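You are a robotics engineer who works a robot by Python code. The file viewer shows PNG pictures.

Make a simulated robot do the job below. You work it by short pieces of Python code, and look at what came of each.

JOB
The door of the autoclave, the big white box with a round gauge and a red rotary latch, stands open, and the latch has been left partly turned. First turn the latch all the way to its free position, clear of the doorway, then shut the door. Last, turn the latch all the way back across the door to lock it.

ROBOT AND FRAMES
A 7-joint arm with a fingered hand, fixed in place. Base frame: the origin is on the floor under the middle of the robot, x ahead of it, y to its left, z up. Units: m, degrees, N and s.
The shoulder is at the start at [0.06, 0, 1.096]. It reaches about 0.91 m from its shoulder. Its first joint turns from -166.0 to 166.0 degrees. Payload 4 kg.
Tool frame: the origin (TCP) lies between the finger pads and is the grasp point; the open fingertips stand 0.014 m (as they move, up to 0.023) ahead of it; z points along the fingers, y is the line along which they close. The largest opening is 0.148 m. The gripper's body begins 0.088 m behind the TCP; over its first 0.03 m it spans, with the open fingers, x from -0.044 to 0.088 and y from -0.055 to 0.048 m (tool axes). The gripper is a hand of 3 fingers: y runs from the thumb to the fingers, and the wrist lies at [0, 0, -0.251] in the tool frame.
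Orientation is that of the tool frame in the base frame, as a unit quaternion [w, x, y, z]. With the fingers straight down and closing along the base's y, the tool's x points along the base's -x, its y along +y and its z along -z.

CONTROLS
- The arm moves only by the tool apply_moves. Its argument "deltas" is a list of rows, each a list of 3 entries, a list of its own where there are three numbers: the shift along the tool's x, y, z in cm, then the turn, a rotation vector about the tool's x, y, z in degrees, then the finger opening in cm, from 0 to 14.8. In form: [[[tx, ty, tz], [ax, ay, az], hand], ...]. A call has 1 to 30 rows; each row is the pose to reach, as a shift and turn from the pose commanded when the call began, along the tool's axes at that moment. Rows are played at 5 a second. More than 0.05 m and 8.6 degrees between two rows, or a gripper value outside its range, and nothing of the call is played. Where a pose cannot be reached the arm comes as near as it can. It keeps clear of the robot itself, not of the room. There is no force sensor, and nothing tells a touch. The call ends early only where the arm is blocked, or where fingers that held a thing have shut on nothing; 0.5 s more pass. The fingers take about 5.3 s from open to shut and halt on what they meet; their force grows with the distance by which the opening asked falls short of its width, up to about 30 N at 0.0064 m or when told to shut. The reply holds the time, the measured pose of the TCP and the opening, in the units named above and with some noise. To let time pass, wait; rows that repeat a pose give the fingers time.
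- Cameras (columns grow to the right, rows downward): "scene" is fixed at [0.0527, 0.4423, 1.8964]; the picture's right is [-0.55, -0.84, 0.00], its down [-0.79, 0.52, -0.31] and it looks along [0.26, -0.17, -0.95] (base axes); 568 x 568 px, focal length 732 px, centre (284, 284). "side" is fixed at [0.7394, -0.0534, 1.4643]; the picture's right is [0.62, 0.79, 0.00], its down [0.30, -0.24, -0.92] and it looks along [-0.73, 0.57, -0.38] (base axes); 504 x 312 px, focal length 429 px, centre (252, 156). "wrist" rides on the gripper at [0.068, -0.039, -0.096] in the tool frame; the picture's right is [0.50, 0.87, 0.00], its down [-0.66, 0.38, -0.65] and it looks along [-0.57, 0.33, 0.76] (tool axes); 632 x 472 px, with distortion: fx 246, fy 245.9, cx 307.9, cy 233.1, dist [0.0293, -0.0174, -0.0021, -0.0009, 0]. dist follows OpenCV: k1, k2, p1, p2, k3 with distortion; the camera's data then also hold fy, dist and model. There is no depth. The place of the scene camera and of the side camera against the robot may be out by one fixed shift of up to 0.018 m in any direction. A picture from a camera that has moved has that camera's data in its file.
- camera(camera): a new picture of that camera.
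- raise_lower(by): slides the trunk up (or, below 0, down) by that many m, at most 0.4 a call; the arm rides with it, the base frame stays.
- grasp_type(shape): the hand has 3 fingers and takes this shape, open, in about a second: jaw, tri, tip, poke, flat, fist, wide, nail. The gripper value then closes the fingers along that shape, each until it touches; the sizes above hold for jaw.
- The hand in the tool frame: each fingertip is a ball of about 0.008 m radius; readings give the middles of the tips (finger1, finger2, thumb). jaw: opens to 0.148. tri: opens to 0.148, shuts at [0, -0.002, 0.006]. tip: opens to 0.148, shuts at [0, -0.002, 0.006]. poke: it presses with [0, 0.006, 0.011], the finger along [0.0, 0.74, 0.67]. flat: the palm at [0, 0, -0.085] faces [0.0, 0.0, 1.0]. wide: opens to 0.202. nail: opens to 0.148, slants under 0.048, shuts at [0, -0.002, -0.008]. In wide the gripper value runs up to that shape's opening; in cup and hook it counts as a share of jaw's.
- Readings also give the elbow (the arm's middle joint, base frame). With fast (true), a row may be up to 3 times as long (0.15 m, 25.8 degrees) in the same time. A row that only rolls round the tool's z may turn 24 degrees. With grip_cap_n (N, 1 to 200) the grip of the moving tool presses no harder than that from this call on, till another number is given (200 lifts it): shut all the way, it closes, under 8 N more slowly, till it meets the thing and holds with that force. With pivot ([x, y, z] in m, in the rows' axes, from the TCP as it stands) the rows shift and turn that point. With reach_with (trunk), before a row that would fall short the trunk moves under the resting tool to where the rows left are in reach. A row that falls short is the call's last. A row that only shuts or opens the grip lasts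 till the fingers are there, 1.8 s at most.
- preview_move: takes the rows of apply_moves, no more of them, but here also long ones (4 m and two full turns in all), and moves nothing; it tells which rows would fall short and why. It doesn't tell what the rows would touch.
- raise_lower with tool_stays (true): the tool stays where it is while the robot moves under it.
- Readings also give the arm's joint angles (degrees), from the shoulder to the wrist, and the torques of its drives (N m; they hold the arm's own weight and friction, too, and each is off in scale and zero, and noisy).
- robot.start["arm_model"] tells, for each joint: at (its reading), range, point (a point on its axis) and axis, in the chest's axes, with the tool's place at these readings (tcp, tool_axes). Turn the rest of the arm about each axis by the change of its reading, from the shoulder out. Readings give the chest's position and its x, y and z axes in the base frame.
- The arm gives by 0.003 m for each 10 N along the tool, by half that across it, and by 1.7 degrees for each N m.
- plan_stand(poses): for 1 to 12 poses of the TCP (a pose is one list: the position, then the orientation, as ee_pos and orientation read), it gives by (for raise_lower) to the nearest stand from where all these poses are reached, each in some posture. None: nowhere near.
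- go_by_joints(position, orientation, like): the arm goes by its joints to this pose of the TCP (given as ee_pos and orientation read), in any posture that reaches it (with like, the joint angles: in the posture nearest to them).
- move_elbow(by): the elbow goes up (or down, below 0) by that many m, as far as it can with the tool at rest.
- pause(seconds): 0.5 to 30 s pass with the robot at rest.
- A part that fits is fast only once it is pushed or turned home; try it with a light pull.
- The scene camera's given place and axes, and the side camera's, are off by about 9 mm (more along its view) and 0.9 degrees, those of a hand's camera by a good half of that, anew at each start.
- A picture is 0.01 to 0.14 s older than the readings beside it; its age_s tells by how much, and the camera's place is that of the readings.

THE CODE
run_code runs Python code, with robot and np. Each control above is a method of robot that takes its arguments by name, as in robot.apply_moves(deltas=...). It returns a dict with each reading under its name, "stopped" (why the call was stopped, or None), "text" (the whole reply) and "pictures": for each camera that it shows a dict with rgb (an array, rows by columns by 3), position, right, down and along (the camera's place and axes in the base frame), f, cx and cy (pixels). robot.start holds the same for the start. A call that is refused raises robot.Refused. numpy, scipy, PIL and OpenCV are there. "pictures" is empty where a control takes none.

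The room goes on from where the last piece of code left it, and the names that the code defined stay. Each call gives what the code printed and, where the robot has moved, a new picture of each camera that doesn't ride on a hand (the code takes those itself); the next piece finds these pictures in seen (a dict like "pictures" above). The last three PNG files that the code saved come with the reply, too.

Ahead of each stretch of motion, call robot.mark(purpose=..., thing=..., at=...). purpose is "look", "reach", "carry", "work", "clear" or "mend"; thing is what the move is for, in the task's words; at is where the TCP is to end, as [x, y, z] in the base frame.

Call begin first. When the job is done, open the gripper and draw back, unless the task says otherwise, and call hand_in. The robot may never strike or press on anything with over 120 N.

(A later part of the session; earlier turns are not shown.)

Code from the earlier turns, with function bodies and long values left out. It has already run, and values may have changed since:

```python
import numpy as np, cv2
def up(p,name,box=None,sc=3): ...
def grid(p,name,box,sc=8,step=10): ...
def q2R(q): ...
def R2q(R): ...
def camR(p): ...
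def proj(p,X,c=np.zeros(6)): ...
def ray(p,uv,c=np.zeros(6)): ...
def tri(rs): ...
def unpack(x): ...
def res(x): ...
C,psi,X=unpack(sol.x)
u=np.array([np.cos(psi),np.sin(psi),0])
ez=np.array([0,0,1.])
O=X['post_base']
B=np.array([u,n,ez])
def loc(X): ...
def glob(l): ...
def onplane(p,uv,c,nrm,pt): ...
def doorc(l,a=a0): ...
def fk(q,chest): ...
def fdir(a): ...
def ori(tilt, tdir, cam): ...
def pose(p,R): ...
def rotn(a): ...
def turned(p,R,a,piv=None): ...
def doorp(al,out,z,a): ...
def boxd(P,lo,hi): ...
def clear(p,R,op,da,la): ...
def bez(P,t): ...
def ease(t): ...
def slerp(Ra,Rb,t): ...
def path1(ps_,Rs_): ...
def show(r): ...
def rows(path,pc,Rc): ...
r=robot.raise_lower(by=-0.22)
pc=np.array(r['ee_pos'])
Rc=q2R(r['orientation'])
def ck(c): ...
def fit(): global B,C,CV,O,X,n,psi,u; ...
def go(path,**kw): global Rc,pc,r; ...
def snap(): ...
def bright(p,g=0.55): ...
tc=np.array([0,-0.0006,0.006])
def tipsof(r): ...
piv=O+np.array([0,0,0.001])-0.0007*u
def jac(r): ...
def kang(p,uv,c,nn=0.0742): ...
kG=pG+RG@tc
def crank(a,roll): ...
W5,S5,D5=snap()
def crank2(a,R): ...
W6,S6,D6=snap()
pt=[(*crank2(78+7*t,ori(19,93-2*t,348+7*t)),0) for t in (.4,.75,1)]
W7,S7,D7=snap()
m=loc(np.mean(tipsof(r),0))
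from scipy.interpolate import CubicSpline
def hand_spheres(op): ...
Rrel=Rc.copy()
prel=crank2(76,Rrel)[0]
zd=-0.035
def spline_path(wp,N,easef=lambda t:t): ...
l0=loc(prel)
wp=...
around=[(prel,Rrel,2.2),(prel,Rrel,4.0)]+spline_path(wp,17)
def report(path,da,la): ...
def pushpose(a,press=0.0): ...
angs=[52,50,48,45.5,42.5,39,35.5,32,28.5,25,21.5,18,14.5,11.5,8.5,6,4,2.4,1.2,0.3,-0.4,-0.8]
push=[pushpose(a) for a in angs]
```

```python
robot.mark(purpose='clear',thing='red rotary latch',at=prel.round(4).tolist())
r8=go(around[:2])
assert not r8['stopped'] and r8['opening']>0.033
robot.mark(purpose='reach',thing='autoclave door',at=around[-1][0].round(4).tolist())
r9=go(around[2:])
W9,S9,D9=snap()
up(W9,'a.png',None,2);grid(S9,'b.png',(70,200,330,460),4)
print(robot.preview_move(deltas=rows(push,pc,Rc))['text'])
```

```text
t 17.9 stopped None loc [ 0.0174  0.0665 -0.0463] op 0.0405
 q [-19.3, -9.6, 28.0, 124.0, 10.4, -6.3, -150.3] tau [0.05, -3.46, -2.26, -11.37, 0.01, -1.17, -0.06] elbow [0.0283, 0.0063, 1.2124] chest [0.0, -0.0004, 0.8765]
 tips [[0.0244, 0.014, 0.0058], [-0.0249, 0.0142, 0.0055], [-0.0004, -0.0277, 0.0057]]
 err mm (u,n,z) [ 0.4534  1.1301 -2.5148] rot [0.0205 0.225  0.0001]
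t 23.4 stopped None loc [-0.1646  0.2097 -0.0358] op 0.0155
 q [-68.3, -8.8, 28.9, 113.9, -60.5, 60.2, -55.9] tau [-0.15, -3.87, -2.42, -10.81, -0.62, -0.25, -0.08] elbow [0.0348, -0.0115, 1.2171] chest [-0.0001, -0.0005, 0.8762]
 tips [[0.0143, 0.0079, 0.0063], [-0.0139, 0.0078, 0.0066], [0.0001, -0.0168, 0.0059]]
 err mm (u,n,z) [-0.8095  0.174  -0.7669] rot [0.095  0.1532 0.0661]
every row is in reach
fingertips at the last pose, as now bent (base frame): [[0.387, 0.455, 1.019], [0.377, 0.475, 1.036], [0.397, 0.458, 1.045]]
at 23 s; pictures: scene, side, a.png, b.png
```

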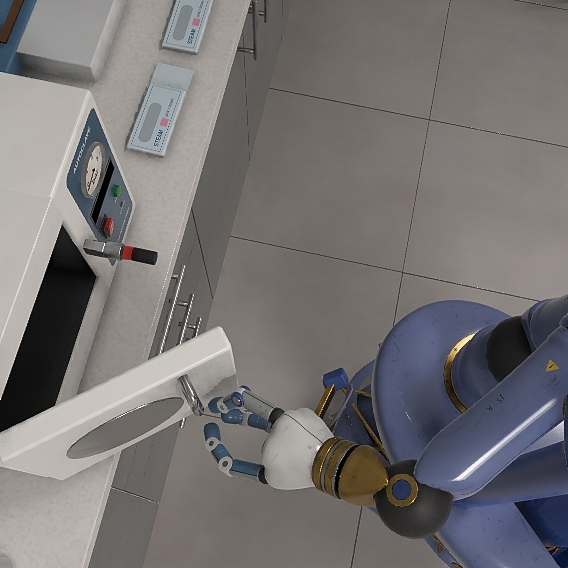

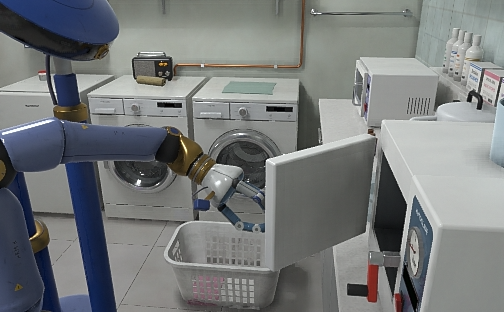

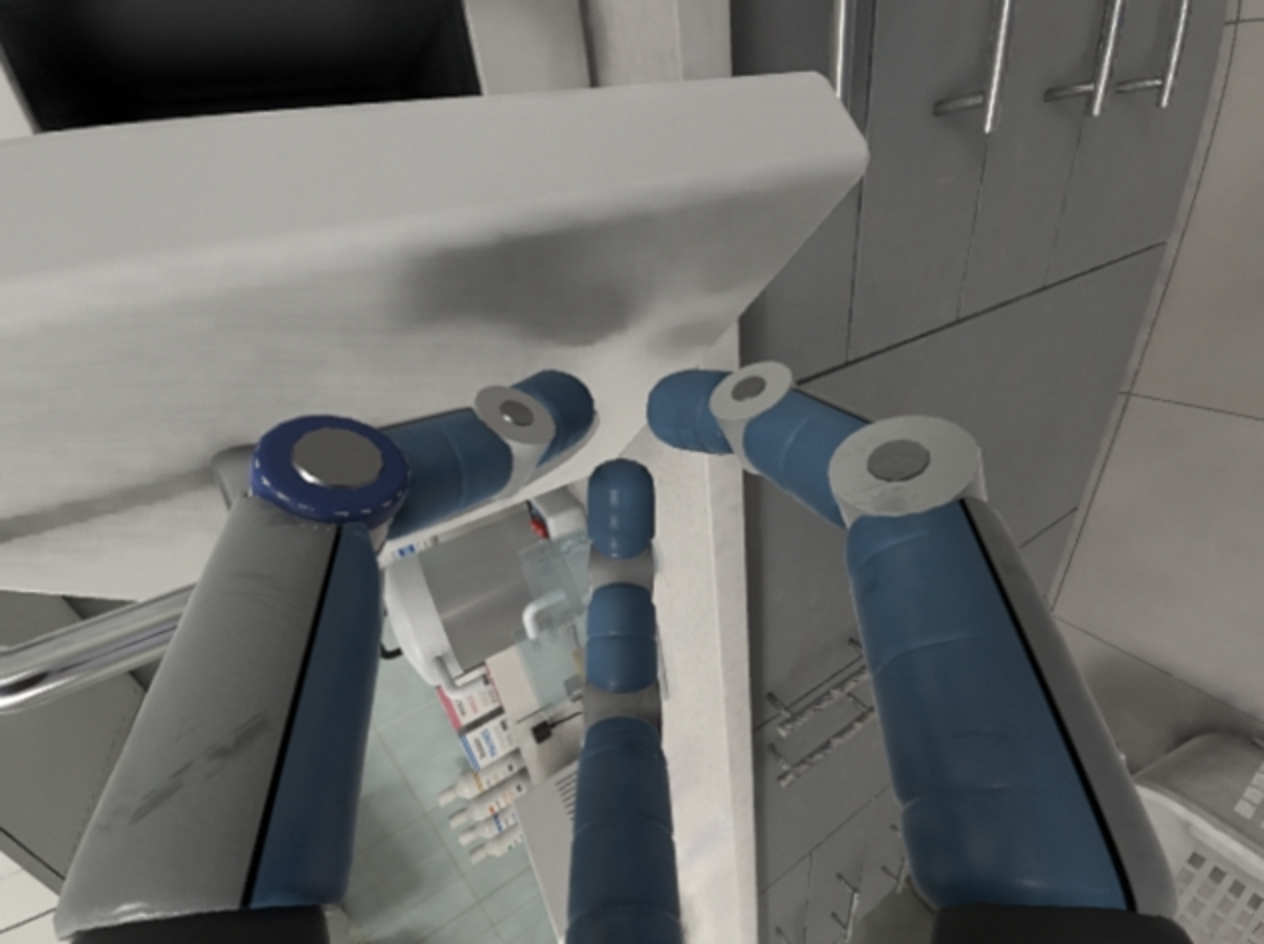

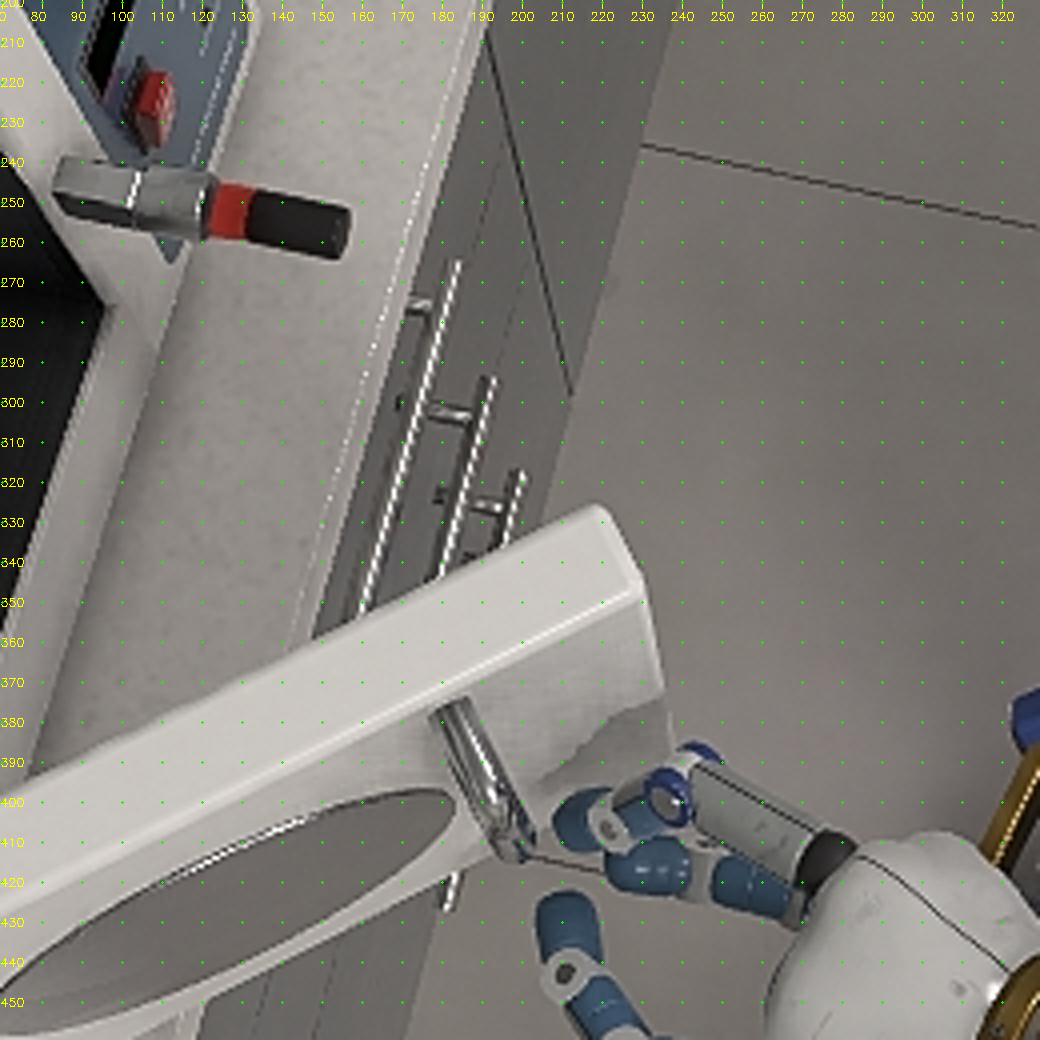

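```python
def redc(p,box):
    a=np.asarray(p['rgb']).astype(float)[box[1]:box[3],box[0]:box[2]]
    w=np.clip((a[...,0]-1.5*a[...,1]-10)/30,0,1); yy,xx=np.mgrid[box[1]:box[3],box[0]:box[2]]
    return np.array([(w*xx).sum(),(w*yy).sum()])/w.sum(),w.sum()
for S in (S5,S6,S7,S9): print(redc(S,(114,240,136,272)))
assert abs(redc(S9,(114,240,136,272))[0][1]-redc(S7,(114,240,136,272))[0][1])<0.8
robot.mark(purpose='work',thing='autoclave door',at=push[-1][0].round(4).tolist())
r10=go(push)
W10,S10,D10=snap()
for t in tipsof(r): print(loc(t))
up(W10,'a.png',None,2);grid(S10,'b.png',(0,200,240,480),4);grid(D10,'c.png',(300,110,440,312),6)
```

```text
(array([126.4705, 255.7184]), np.float64(109.53333333333333))
(array([127.2613, 252.3481]), np.float64(107.55000000000001))
(array([127.261 , 252.3762]), np.float64(106.71666666666667))
(array([127.3994, 252.4538]), np.float64(121.10000000000001))
t 28.3 stopped None loc [-0.0536  0.0469 -0.034 ] op 0.0148
 q [-51.8, -2.8, 11.3, 115.7, -95.4, 19.2, -36.9] tau [-0.93, -4.43, -1.05, -12.47, -0.44, -0.45, -0.08] elbow [0.0677, 0.0204, 1.2132] chest [-0.0013, -0.0015, 0.8758]
 tips [[0.0143, 0.0079, 0.0063], [-0.0139, 0.0078, 0.0066], [-0.0001, -0.0132, 0.0052]]
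 err mm (u,n,z) [1.5282 3.0082 1.0331] rot [0.1745 0.0081 0.1383]
[-0.0476  0.0463 -0.0504]
[-0.069   0.0392 -0.0335]
[-0.0449  0.0388 -0.0261]
at 28 s; pictures: scene, side, a.png, b.png, c.png
```

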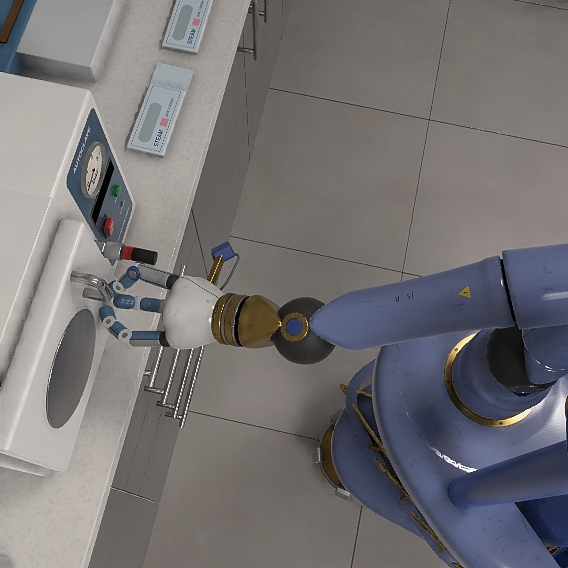

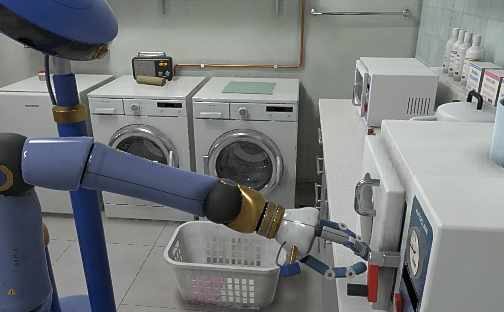

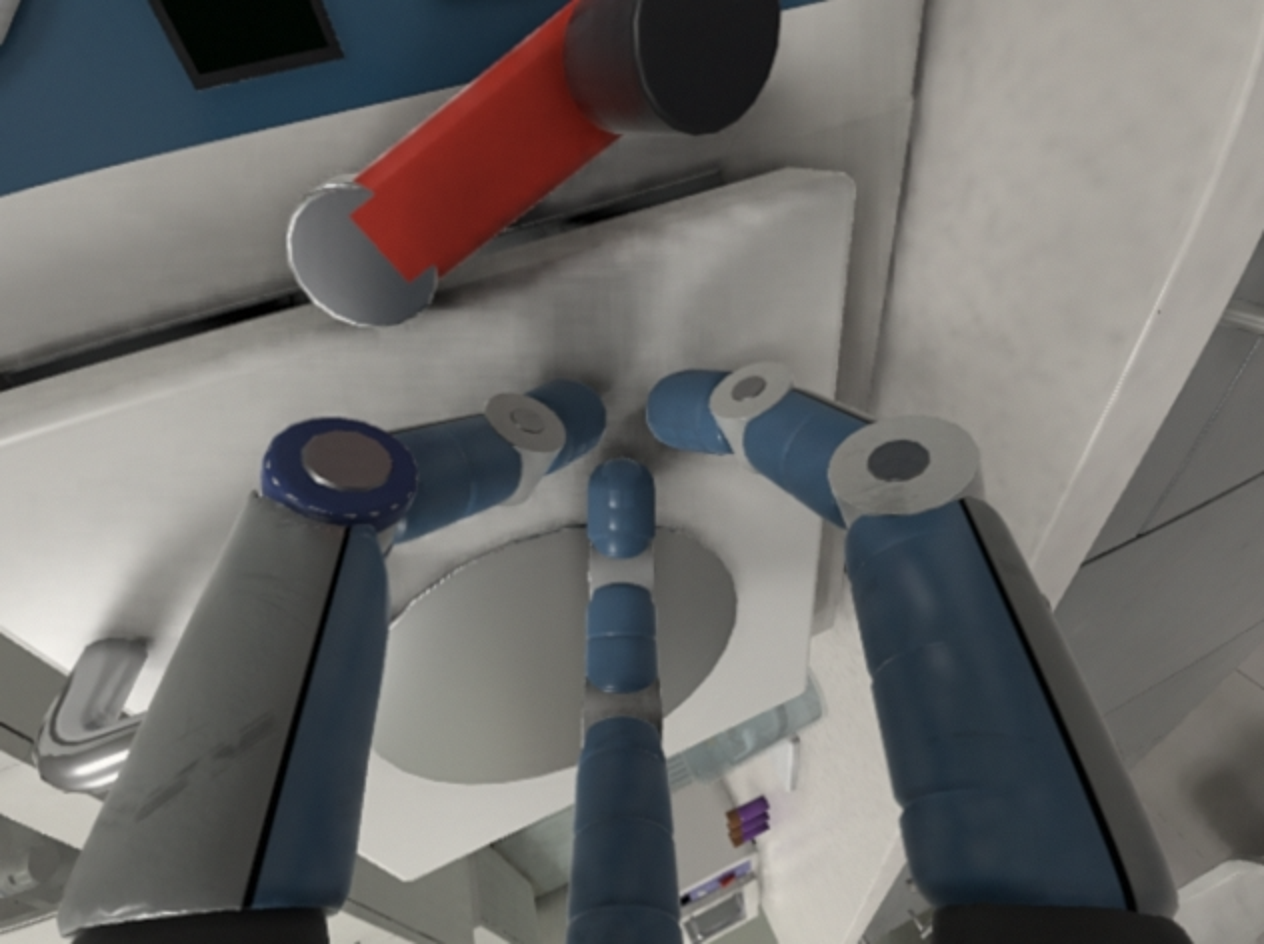

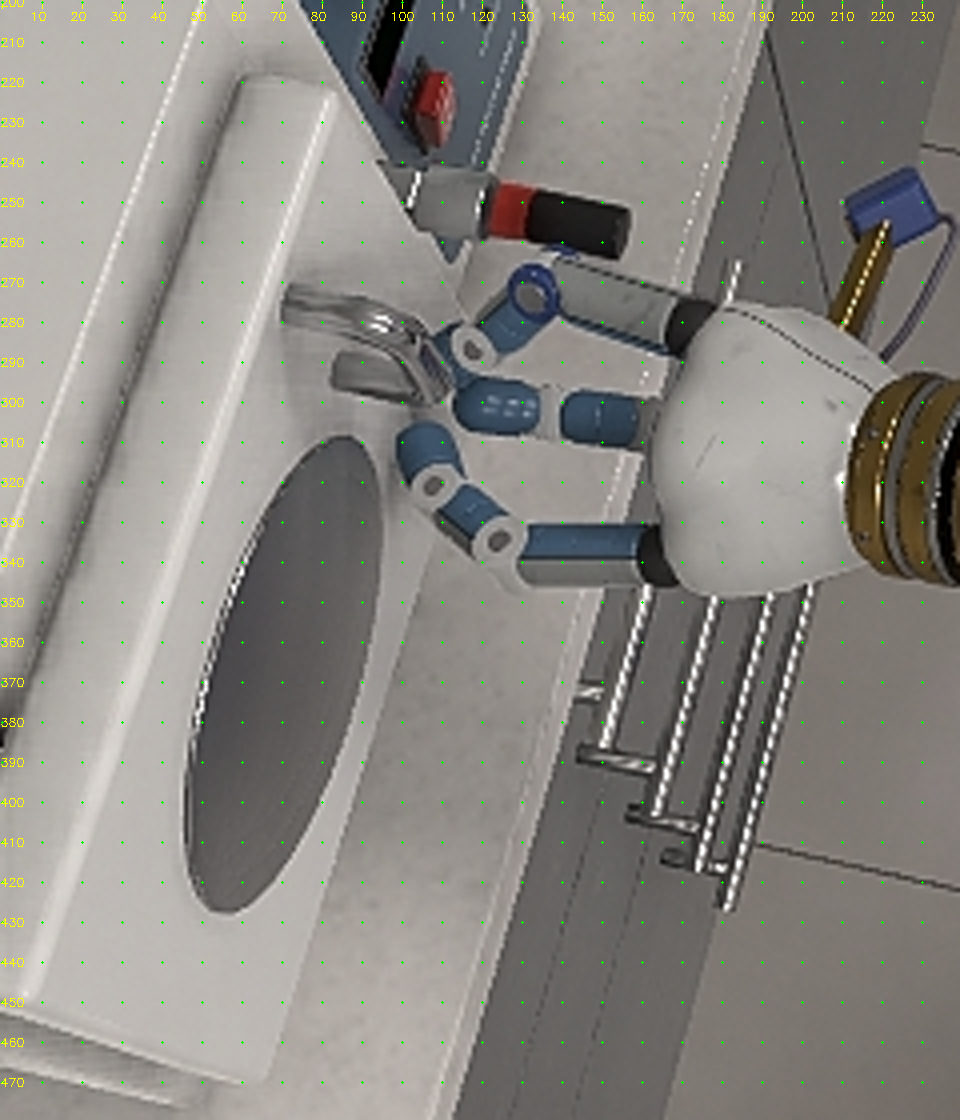

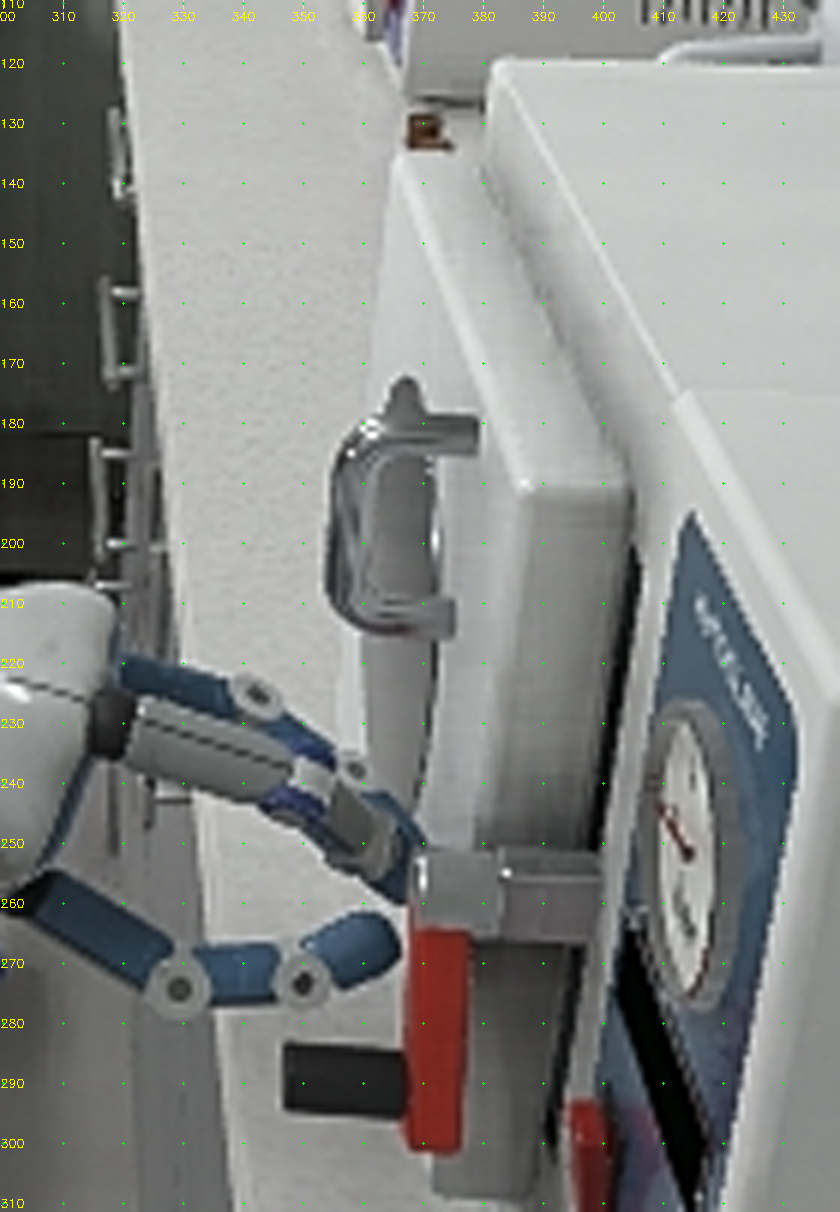

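```python
zt=O+ez*0.1075
for c,p,uvs in (('scene',S10,[(81.5,223),(5.5,448)]),('side',D10,[(387.3,190.3),(366.3,136.3)])):
    L=[loc(onplane(p,uv,C[c],ez,zt)) for uv in uvs]; d=L[0]-L[1]; print(c,L,np.degrees(np.arctan2(d[1],d[0])))
zt=O+ez*0.1375
for c,p,uvs in (('scene',S10,[(51,197),(0.5,337)]),('side',D10,[(412.3,175.5),(382.8,121)])):
    L=[loc(onplane(p,uv,C[c],ez,zt)) for uv in uvs]; d=L[0]-L[1]; print('box',c,L,np.degrees(np.arctan2(d[1],d[0])))
print('knob',loc(tri([ray(S10,(154.3,257.7),C['scene']),ray(D10,(346.6,288.9),C['side'])])),kang(W10,(353.5,24),'wrist'))
print('hub',kang(W10,(181.5,126.5),'wrist',0.0442))
for uu,uv in ((-0.012,(378.5,250)),(-0.012,(372,308)),(0.012,(377.5,266)),(0.025,(376.3,300))): print(loc(onplane(D10,uv,C['side'],u,O+u*uu)))
print(jac(r10))
grid(D10,'c.png',(340,230,420,312),12)
```

```text
scene [array([-0.0147,  0.0264,  0.1075]), array([-0.2552,  0.0274,  0.1075])] -0.2427509269902593
side [array([-0.016 ,  0.0273,  0.1075]), array([-0.248 ,  0.0296,  0.1075])] -0.5780972376987866
box scene [array([-0.0048, -0.0019,  0.1375]), array([-0.1574, -0.0017,  0.1375])] -0.07158458597033045
box side [array([-0.0055, -0.0014,  0.1375]), array([-0.2548,  0.0007,  0.1375])] -0.47094925452655884
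knob [ 0.0165  0.0743 -0.0469] (array([ 0.0152,  0.0742, -0.0458]), np.float64(0.048281027545330674), np.float64(288.3566090802057))
hub (array([0.    , 0.0442, 0.0008]), np.float64(0.0008201593397211418), np.float64(86.54911782093585))
[-0.012   0.0295  0.0076]
[-0.012   0.0279 -0.1043]
[ 0.012   0.0331 -0.0045]
[ 0.025   0.0312 -0.0564]
[[ 0.5518 -0.0992 -0.    ]
 [-0.0203 -0.16   -0.5599]
 [-0.559   0.1001 -0.0014]
 [ 0.0611  0.1666 -0.5345]
 [ 0.0189  0.0276 -0.0759]
 [ 0.2456 -0.0109  0.0552]
 [ 0.0006 -0.      0.0001]]
at 28 s; pictures: c.png
```

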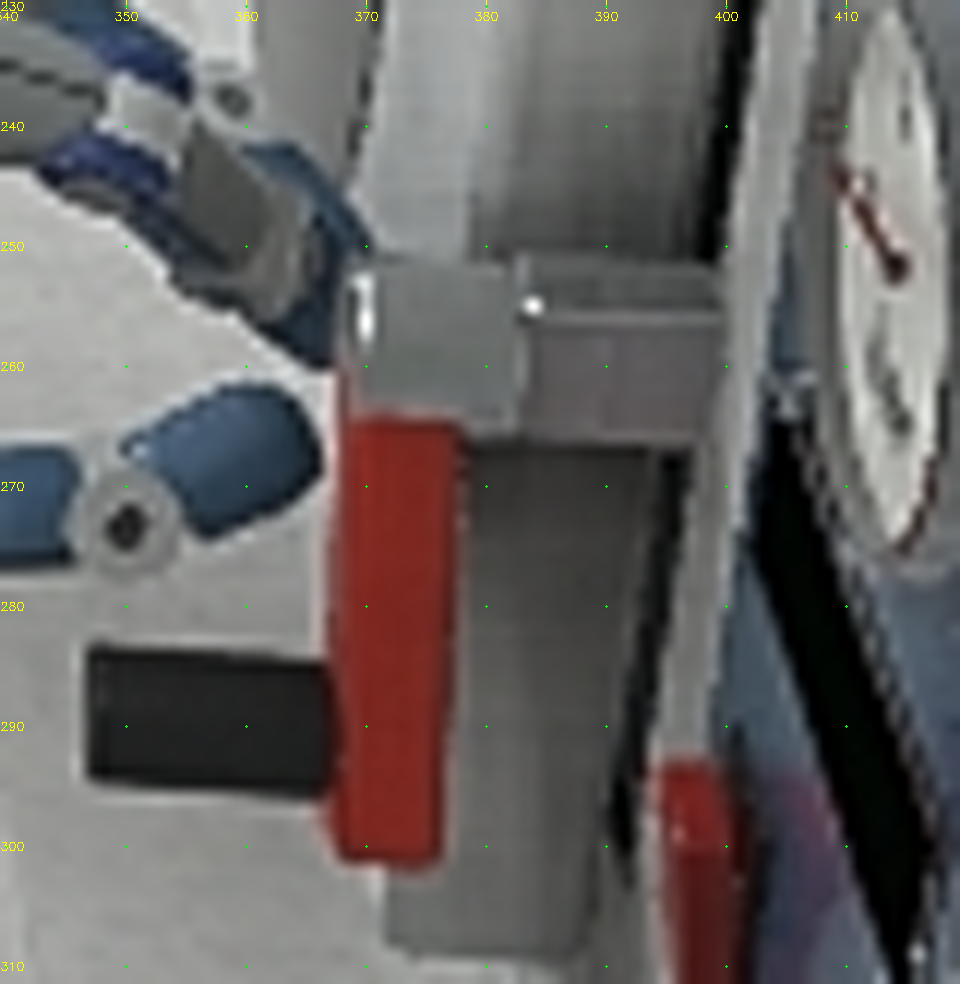

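```python
RG2=ori(7,165,349)
kG2=glob([0.016,0.0595,-0.0465]); pG2=kG2-RG2@tc+np.array([0,0,0.001])
l0=loc(pc); l1=loc(pG2)
wp=np.array([l0,l0+[0.006,0.032,0.0],[-0.022,0.104,-0.04],[l1[0]-0.005,0.098,l1[2]],[l1[0]-0.001,0.083,l1[2]],l1])
d=np.r_[0,np.cumsum(np.linalg.norm(np.diff(wp,axis=0),axis=1)**0.7)];d/=d[-1]
cs=CubicSpline(d,wp,bc_type='natural');N=13
toknob=[(glob(cs(i/N)),slerp(Rc,RG2,ease(min(1,i/10))),float(np.clip(1.5+(i-2)*0.5,1.5,4.2))) for i in range(1,N+1)]
report(toknob,0,289)
piv=O+np.array([0,0,0.0012])
N=20
aa=[112*ease(i/N) for i in range(1,N+1)]
lock=[(*turned(pG2,RG2,-a,piv),0) for a in aa]
print();report([(p,R,1.7) for p,R,_ in lock[1::3]],0,[289-a for a in aa[1::3]])
print(robot.preview_move(deltas=rows(toknob+lock[1::2]+[(*turned(pG2,RG2,-130,piv),0)],pc,Rc))['text'])
```

```text
[-0.0541  0.0547 -0.0347] 1.5 sh 0.403 pole 0.293 {'door': 8, 'handle': 37, 'box': 28, 'counter': 78, 'lever': 17, 'knob': 42}
[-0.0523  0.0656 -0.0347] 1.5 sh 0.39 pole 0.281 {'door': 19, 'handle': 43, 'box': 39, 'counter': 80, 'lever': 21, 'knob': 41}
[-0.0489  0.0763 -0.035 ] 2.0 sh 0.374 pole 0.269 {'door': 30, 'handle': 47, 'box': 50, 'counter': 81, 'lever': 28, 'knob': 40}
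[-0.0434  0.0868 -0.0359] 2.5 sh 0.358 pole 0.258 {'door': 41, 'handle': 54, 'box': 60, 'counter': 80, 'lever': 34, 'knob': 37}
[-0.0357  0.096  -0.0374] 3.0 sh 0.342 pole 0.249 {'door': 50, 'handle': 62, 'box': 70, 'counter': 79, 'lever': 37, 'knob': 31}
[-0.0258  0.1026 -0.0393] 3.5 sh 0.327 pole 0.245 {'door': 56, 'handle': 66, 'box': 76, 'counter': 78, 'lever': 42, 'knob': 27}
[-0.0139  0.1055 -0.0416] 4.0 sh 0.315 pole 0.245 {'door': 59, 'handle': 70, 'box': 78, 'counter': 75, 'lever': 45, 'knob': 24}
[-0.0019  0.1045 -0.0438] 4.2 sh 0.307 pole 0.25 {'door': 58, 'handle': 74, 'box': 77, 'counter': 71, 'lever': 45, 'knob': 22}
[ 0.0078  0.1    -0.0455] 4.2 sh 0.303 pole 0.257 {'door': 53, 'handle': 76, 'box': 73, 'counter': 67, 'lever': 42, 'knob': 20}
[ 0.0126  0.0927 -0.046 ] 4.2 sh 0.306 pole 0.265 {'door': 46, 'handle': 75, 'box': 65, 'counter': 63, 'lever': 34, 'knob': 15}
[ 0.0139  0.0837 -0.0458] 4.2 sh 0.313 pole 0.274 {'door': 37, 'handle': 73, 'box': 56, 'counter': 60, 'lever': 25, 'knob': 11}
[ 0.0144  0.0745 -0.0457] 4.2 sh 0.321 pole 0.282 {'door': 28, 'handle': 71, 'box': 47, 'counter': 58, 'lever': 17, 'knob': 10}
[ 0.0149  0.0654 -0.0458] 4.2 sh 0.329 pole 0.29 {'door': 18, 'handle': 67, 'box': 38, 'counter': 53, 'lever': 11, 'knob': 10}

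[ 0.0089  0.0654 -0.0473] 1.7 sh 0.33 pole 0.288 {'door': 21, 'handle': 63, 'box': 39, 'counter': 53, 'lever': 5, 'knob': -2}
[-0.0044  0.0654 -0.0479] 1.7 sh 0.336 pole 0.284 {'door': 20, 'handle': 50, 'box': 39, 'counter': 52, 'lever': 5, 'knob': -2}
[-0.0204  0.0654 -0.0436] 1.7 sh 0.343 pole 0.281 {'door': 20, 'handle': 35, 'box': 39, 'counter': 61, 'lever': 5, 'knob': -2}
[-0.0351  0.0654 -0.0334] 1.7 sh 0.352 pole 0.279 {'door': 20, 'handle': 25, 'box': 39, 'counter': 81, 'lever': 5, 'knob': -2}
[-0.0448  0.0654 -0.0192] 1.7 sh 0.36 pole 0.28 {'door': 20, 'handle': 19, 'box': 39, 'counter': 96, 'lever': 5, 'knob': -1}
[-0.0489  0.0654 -0.0052] 1.7 sh 0.365 pole 0.281 {'door': 20, 'handle': 18, 'box': 39, 'counter': 105, 'lever': 5, 'knob': -1}
[-0.0491  0.0654  0.005 ] 1.7 sh 0.369 pole 0.283 {'door': 20, 'handle': 17, 'box': 39, 'counter': 108, 'lever': 5, 'knob': -1}
every row is in reach
fingertips at the last pose, as now bent (base frame): [[0.367, 0.451, 1.095], [0.388, 0.434, 1.1], [0.378, 0.438, 1.077]]
at 28 s; pictures: scene, side
```

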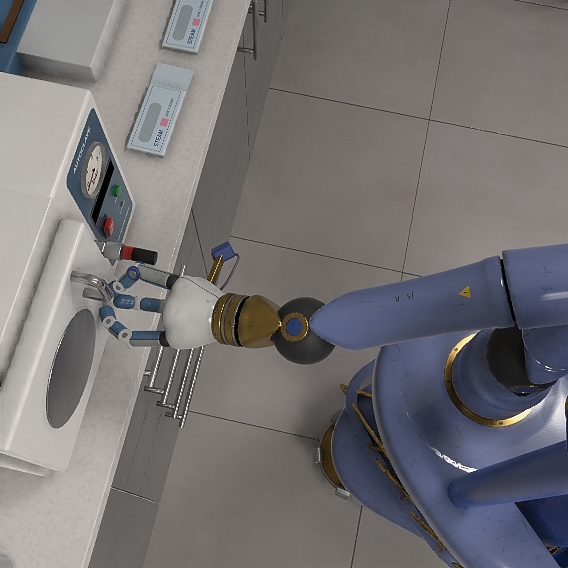

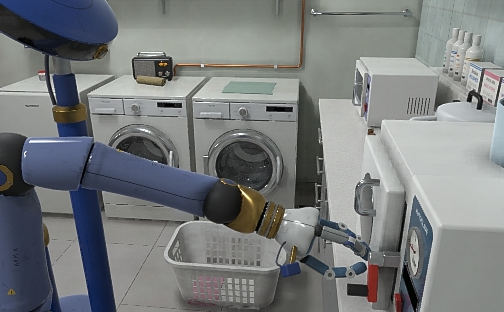

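```python
robot.mark(purpose='reach',thing='red rotary latch',at=pG2.round(4).tolist())
toknob[-1]=(toknob[-1][0],toknob[-1][1],3.7)
r11=go(toknob)
W11,S11,D11=snap()
for t in tipsof(r): print(loc(t))
up(W11,'a.png',None,2);grid(S11,'b.png',(40,190,220,340),6);grid(D11,'c.png',(300,110,440,312),6)
def shift(pa,pb,box):
    f=lambda p: cv2.GaussianBlur(cv2.cvtColor(np.asarray(p['rgb']).astype(np.uint8),cv2.COLOR_RGB2GRAY).astype(np.float32),(0,0),0.8)[box[1]:box[3],box[0]:box[2]]
    M=np.eye(2,3,dtype=np.float32); cc,M=cv2.findTransformECC(f(pa),f(pb),M,cv2.MOTION_TRANSLATION); return cc,M[:,2]
print(shift(D10,D11,(350,172,395,218)),shift(S10,S11,(55,268,100,286)))
```

```text
t 31.4 stopped None loc [ 0.0147  0.0661 -0.0464] op 0.0365
 q [-53.4, -3.2, 3.1, 133.6, -151.3, 42.2, 19.6] tau [0.03, -5.31, -1.74, -10.52, -0.22, 0.77, 0.0] elbow [0.066, 0.0142, 1.2116] chest [0.0005, -0.001, 0.8751]
 tips [[0.0218, 0.013, 0.0064], [-0.023, 0.0137, 0.0062], [0.0, -0.026, 0.0061]]
 err mm (u,n,z) [-0.2378  0.7042 -0.6028] rot [ 0.1505 -0.0055  0.0054]
[ 0.0233  0.0614 -0.0706]
[-0.0107  0.0567 -0.0418]
[ 0.0324  0.0615 -0.0269]
(0.9961282345553629, array([-0.0161, -0.0712], dtype=float32)) (0.9853322000788324, array([-0.0546,  0.1328], dtype=float32))
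at 31 s; pictures: scene, side, a.png, b.png, c.png
```

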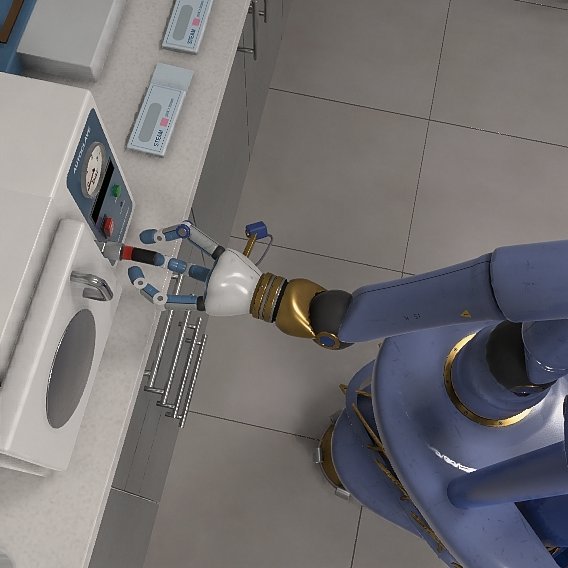

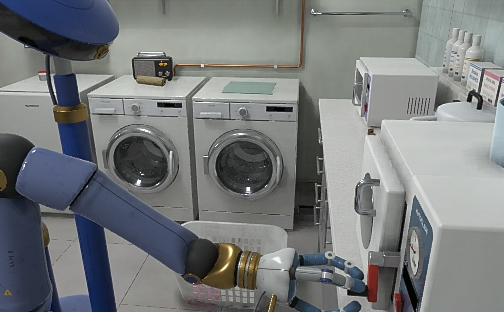

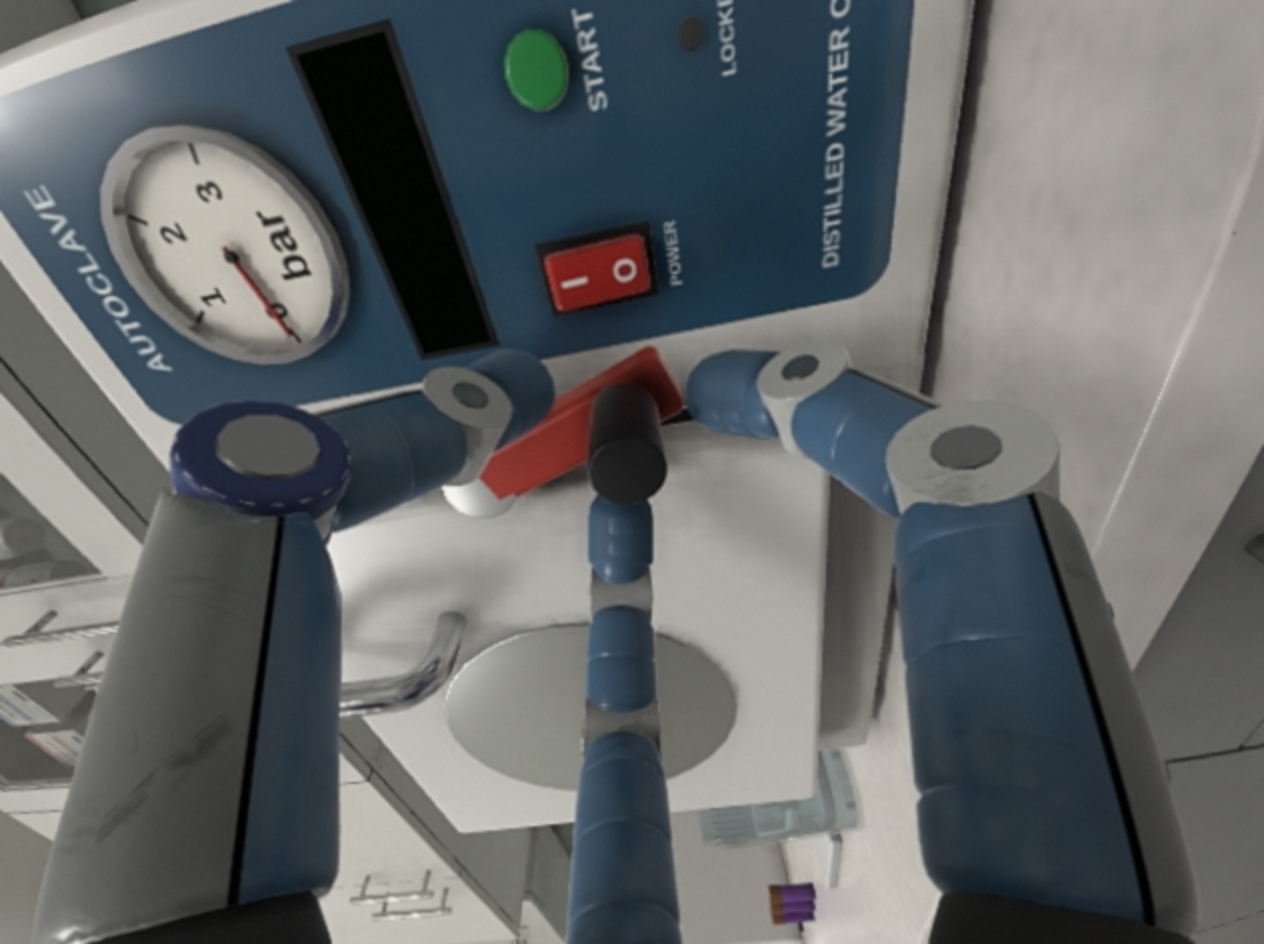

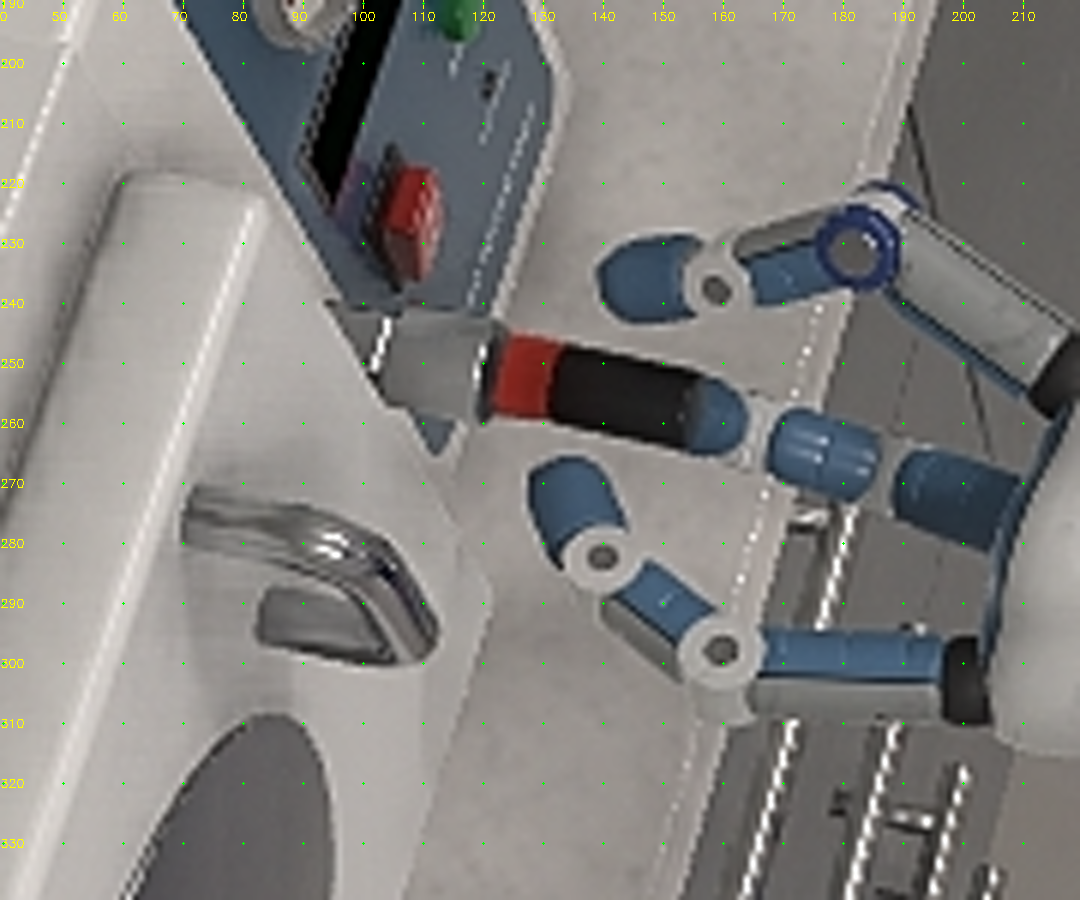

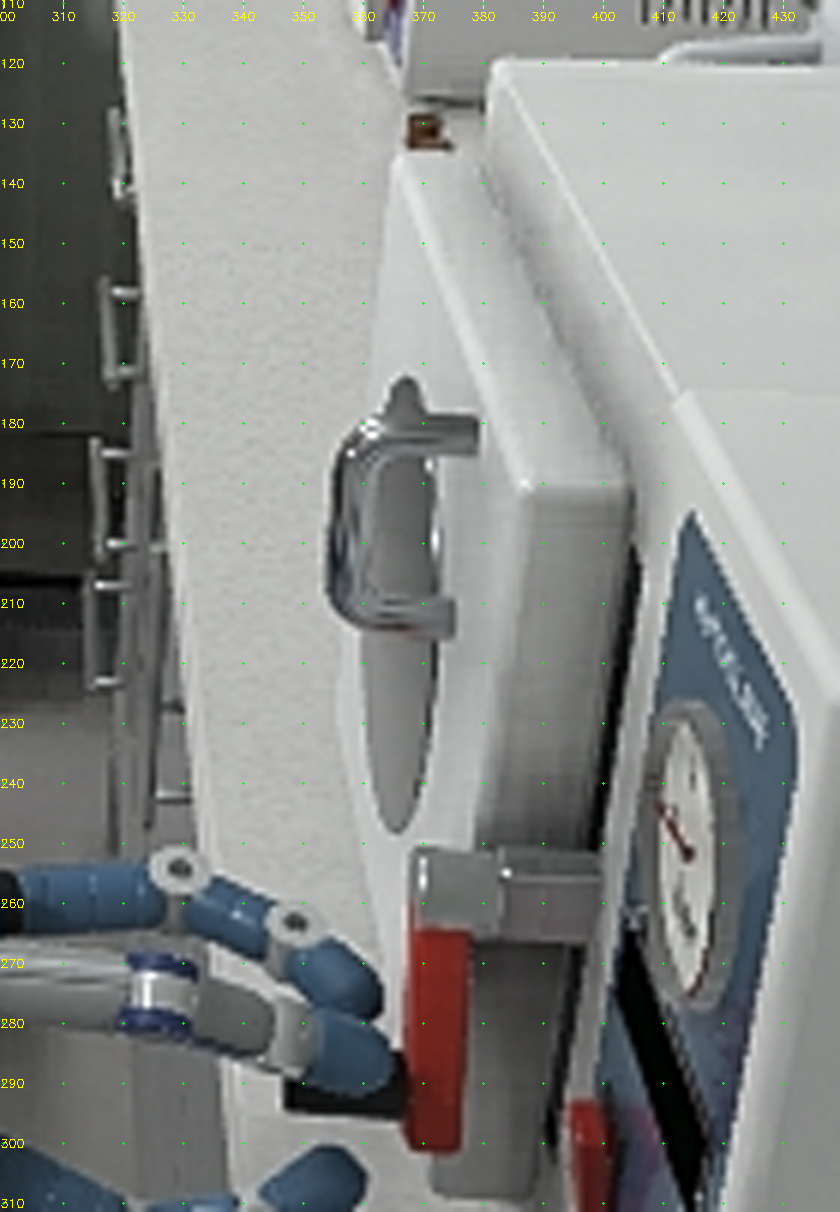

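```python
r12=go([(pG2,RG2,0)])
assert not r12['stopped'] and 0.012<r12['opening']<0.022
N=21
aa=[117*ease(i/N) for i in range(1,N+1)]
piv=O+np.array([0,0,0.001])
lock=[(*turned(pG2,RG2,-a,piv),0) for a in aa]
robot.mark(purpose='work',thing='red rotary latch',at=lock[-1][0].round(4).tolist())
r13=go(lock)
W13,S13,D13=snap()
m=loc(np.mean(tipsof(r),0)); print(m,np.degrees(np.arctan2(m[2],m[0]))%360)
print(jac(r13))
up(W13,'a.png',None,2);grid(S13,'b.png',(40,170,220,340),6);grid(D13,'c.png',(300,150,440,312),6)
```

```text
t 33.1 stopped None loc [ 0.0173  0.065  -0.0473] op 0.012
 q [-53.4, -3.2, 3.1, 133.5, -151.5, 42.2, 19.7] tau [-0.58, -3.97, -1.16, -7.86, -0.19, 0.18, -0.05] elbow [0.0692, 0.015, 1.2141] chest [0.0007, -0.0009, 0.8751]
 tips [[0.013, 0.008, 0.0047], [-0.0116, 0.0066, 0.0049], [0.0008, -0.0122, 0.0062]]
 err mm (u,n,z) [ 2.3709 -0.3752 -1.5028] rot [ 0.1505 -0.0055  0.0054]
Traceback (most recent call last):
  File "code28", line 3, in <module>
    assert not r12['stopped'] and 0.012<r12['opening']<0.022
           ^^^^^^^^^^^^^^^^^^^^^^^^^^^^^^^^^^^^^^^^^^^^^^^^^
AssertionError
at 33 s; pictures: scene, side
```

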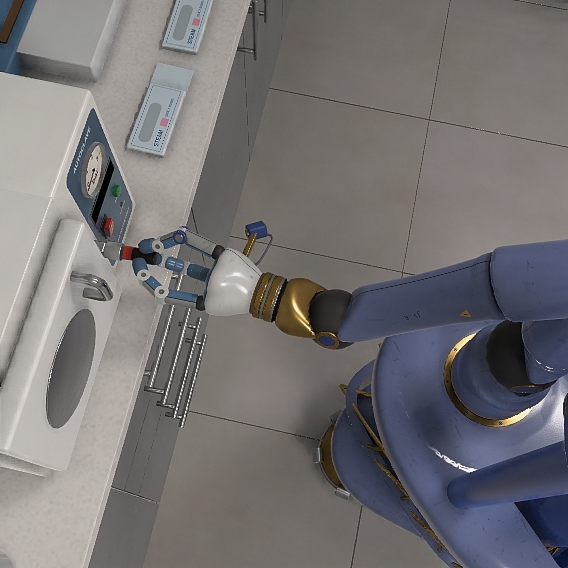

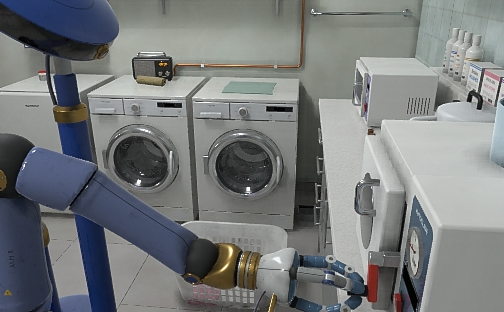

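```python
W12,S12,D12=snap()
for t in tipsof(r): print(loc(t))
grid(bright(W12,.8),'a.png',(210,150,400,300),6);grid(S12,'b.png',(90,210,220,320),8)
```

```text
[ 0.0223  0.0614 -0.062 ]
[ 0.0049  0.0585 -0.0448]
[ 0.0266  0.0597 -0.0388]
at 33 s; pictures: a.png, b.png
```

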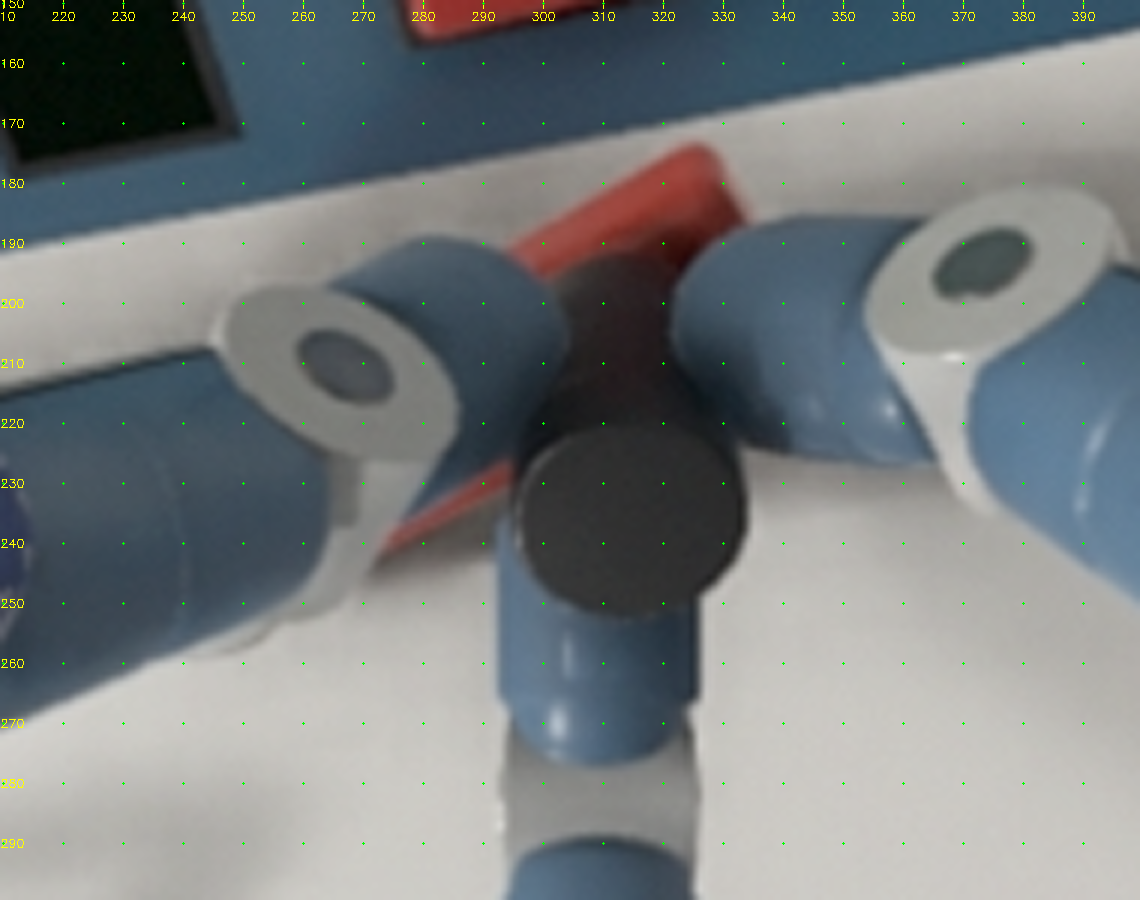

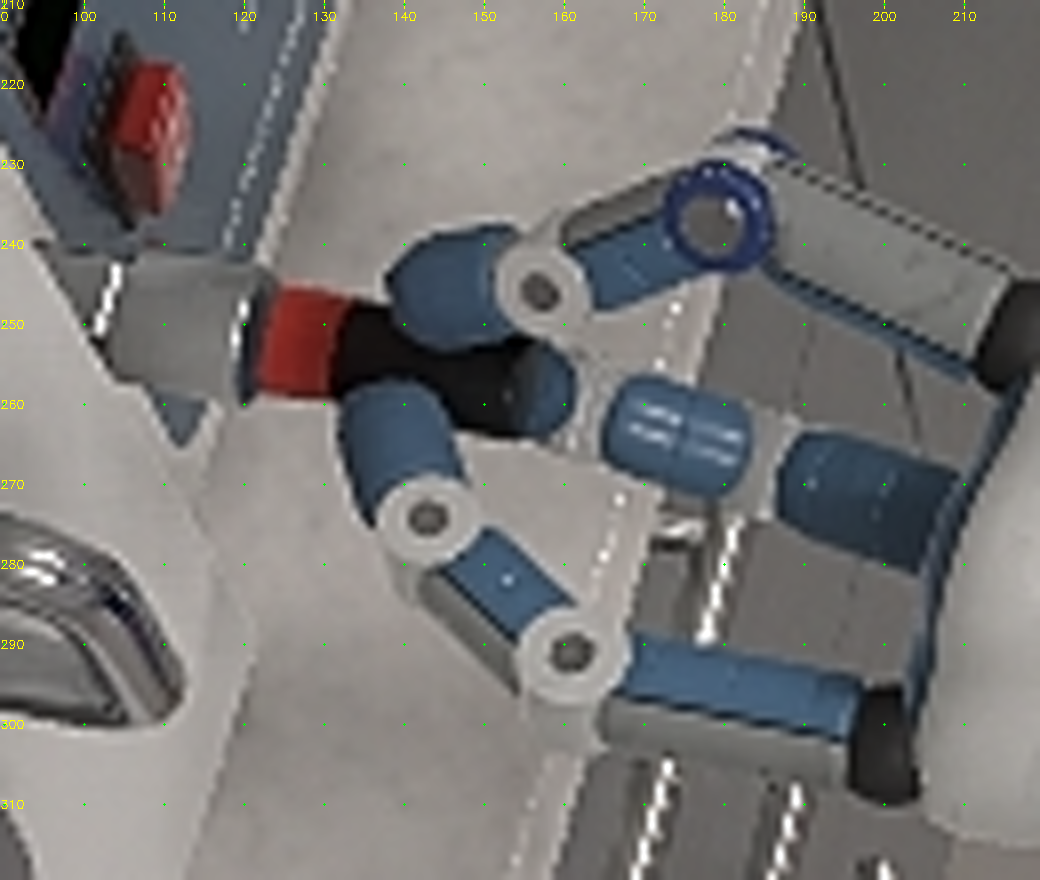

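```python
N=21
aa=[117*ease(i/N) for i in range(1,N+1)]
piv=O+np.array([0,0,0.001])
lock=[(*turned(pG2,RG2,-a,piv),0) for a in aa]
robot.mark(purpose='work',thing='red rotary latch',at=lock[-1][0].round(4).tolist())
r13=go(lock)
W13,S13,D13=snap()
m=loc(np.mean(tipsof(r),0)); print(m,np.degrees(np.arctan2(m[2],m[0]))%360)
print(jac(r13))
up(W13,'a.png',None,2);grid(S13,'b.png',(40,170,220,340),6);grid(D13,'c.png',(300,150,440,312),6)
```

```text
t 37.8 stopped None loc [-0.0475  0.0661  0.0028] op 0.0123
 q [-65.2, -8.7, -5.4, 125.6, -152.4, 23.7, 132.6] tau [1.55, -13.19, -1.9, -28.4, -0.56, 5.28, -0.09] elbow [0.0565, -0.0155, 1.2122] chest [0.0012, 0.0005, 0.8761]
 tips [[0.0151, 0.0047, 0.0048], [-0.0077, 0.0035, 0.0036], [0.0005, -0.0151, 0.0069]]
 err mm (u,n,z) [ 0.94    0.6536 -6.1196] rot [ 0.5808  0.0109 -0.3421]
[-0.0494  0.0615 -0.0008] 180.90895547350638
[[ 0.5294 -0.0935 -0.    ]
 [-0.0696 -0.1851 -0.5284]
 [-0.5514  0.103   0.015 ]
 [ 0.0292  0.1369 -0.55  ]
 [ 0.0898 -0.0027 -0.0427]
 [ 0.105  -0.0326  0.2254]
 [-0.0015  0.0001  0.0002]]
at 38 s; pictures: scene, side, a.png, b.png, c.png
```

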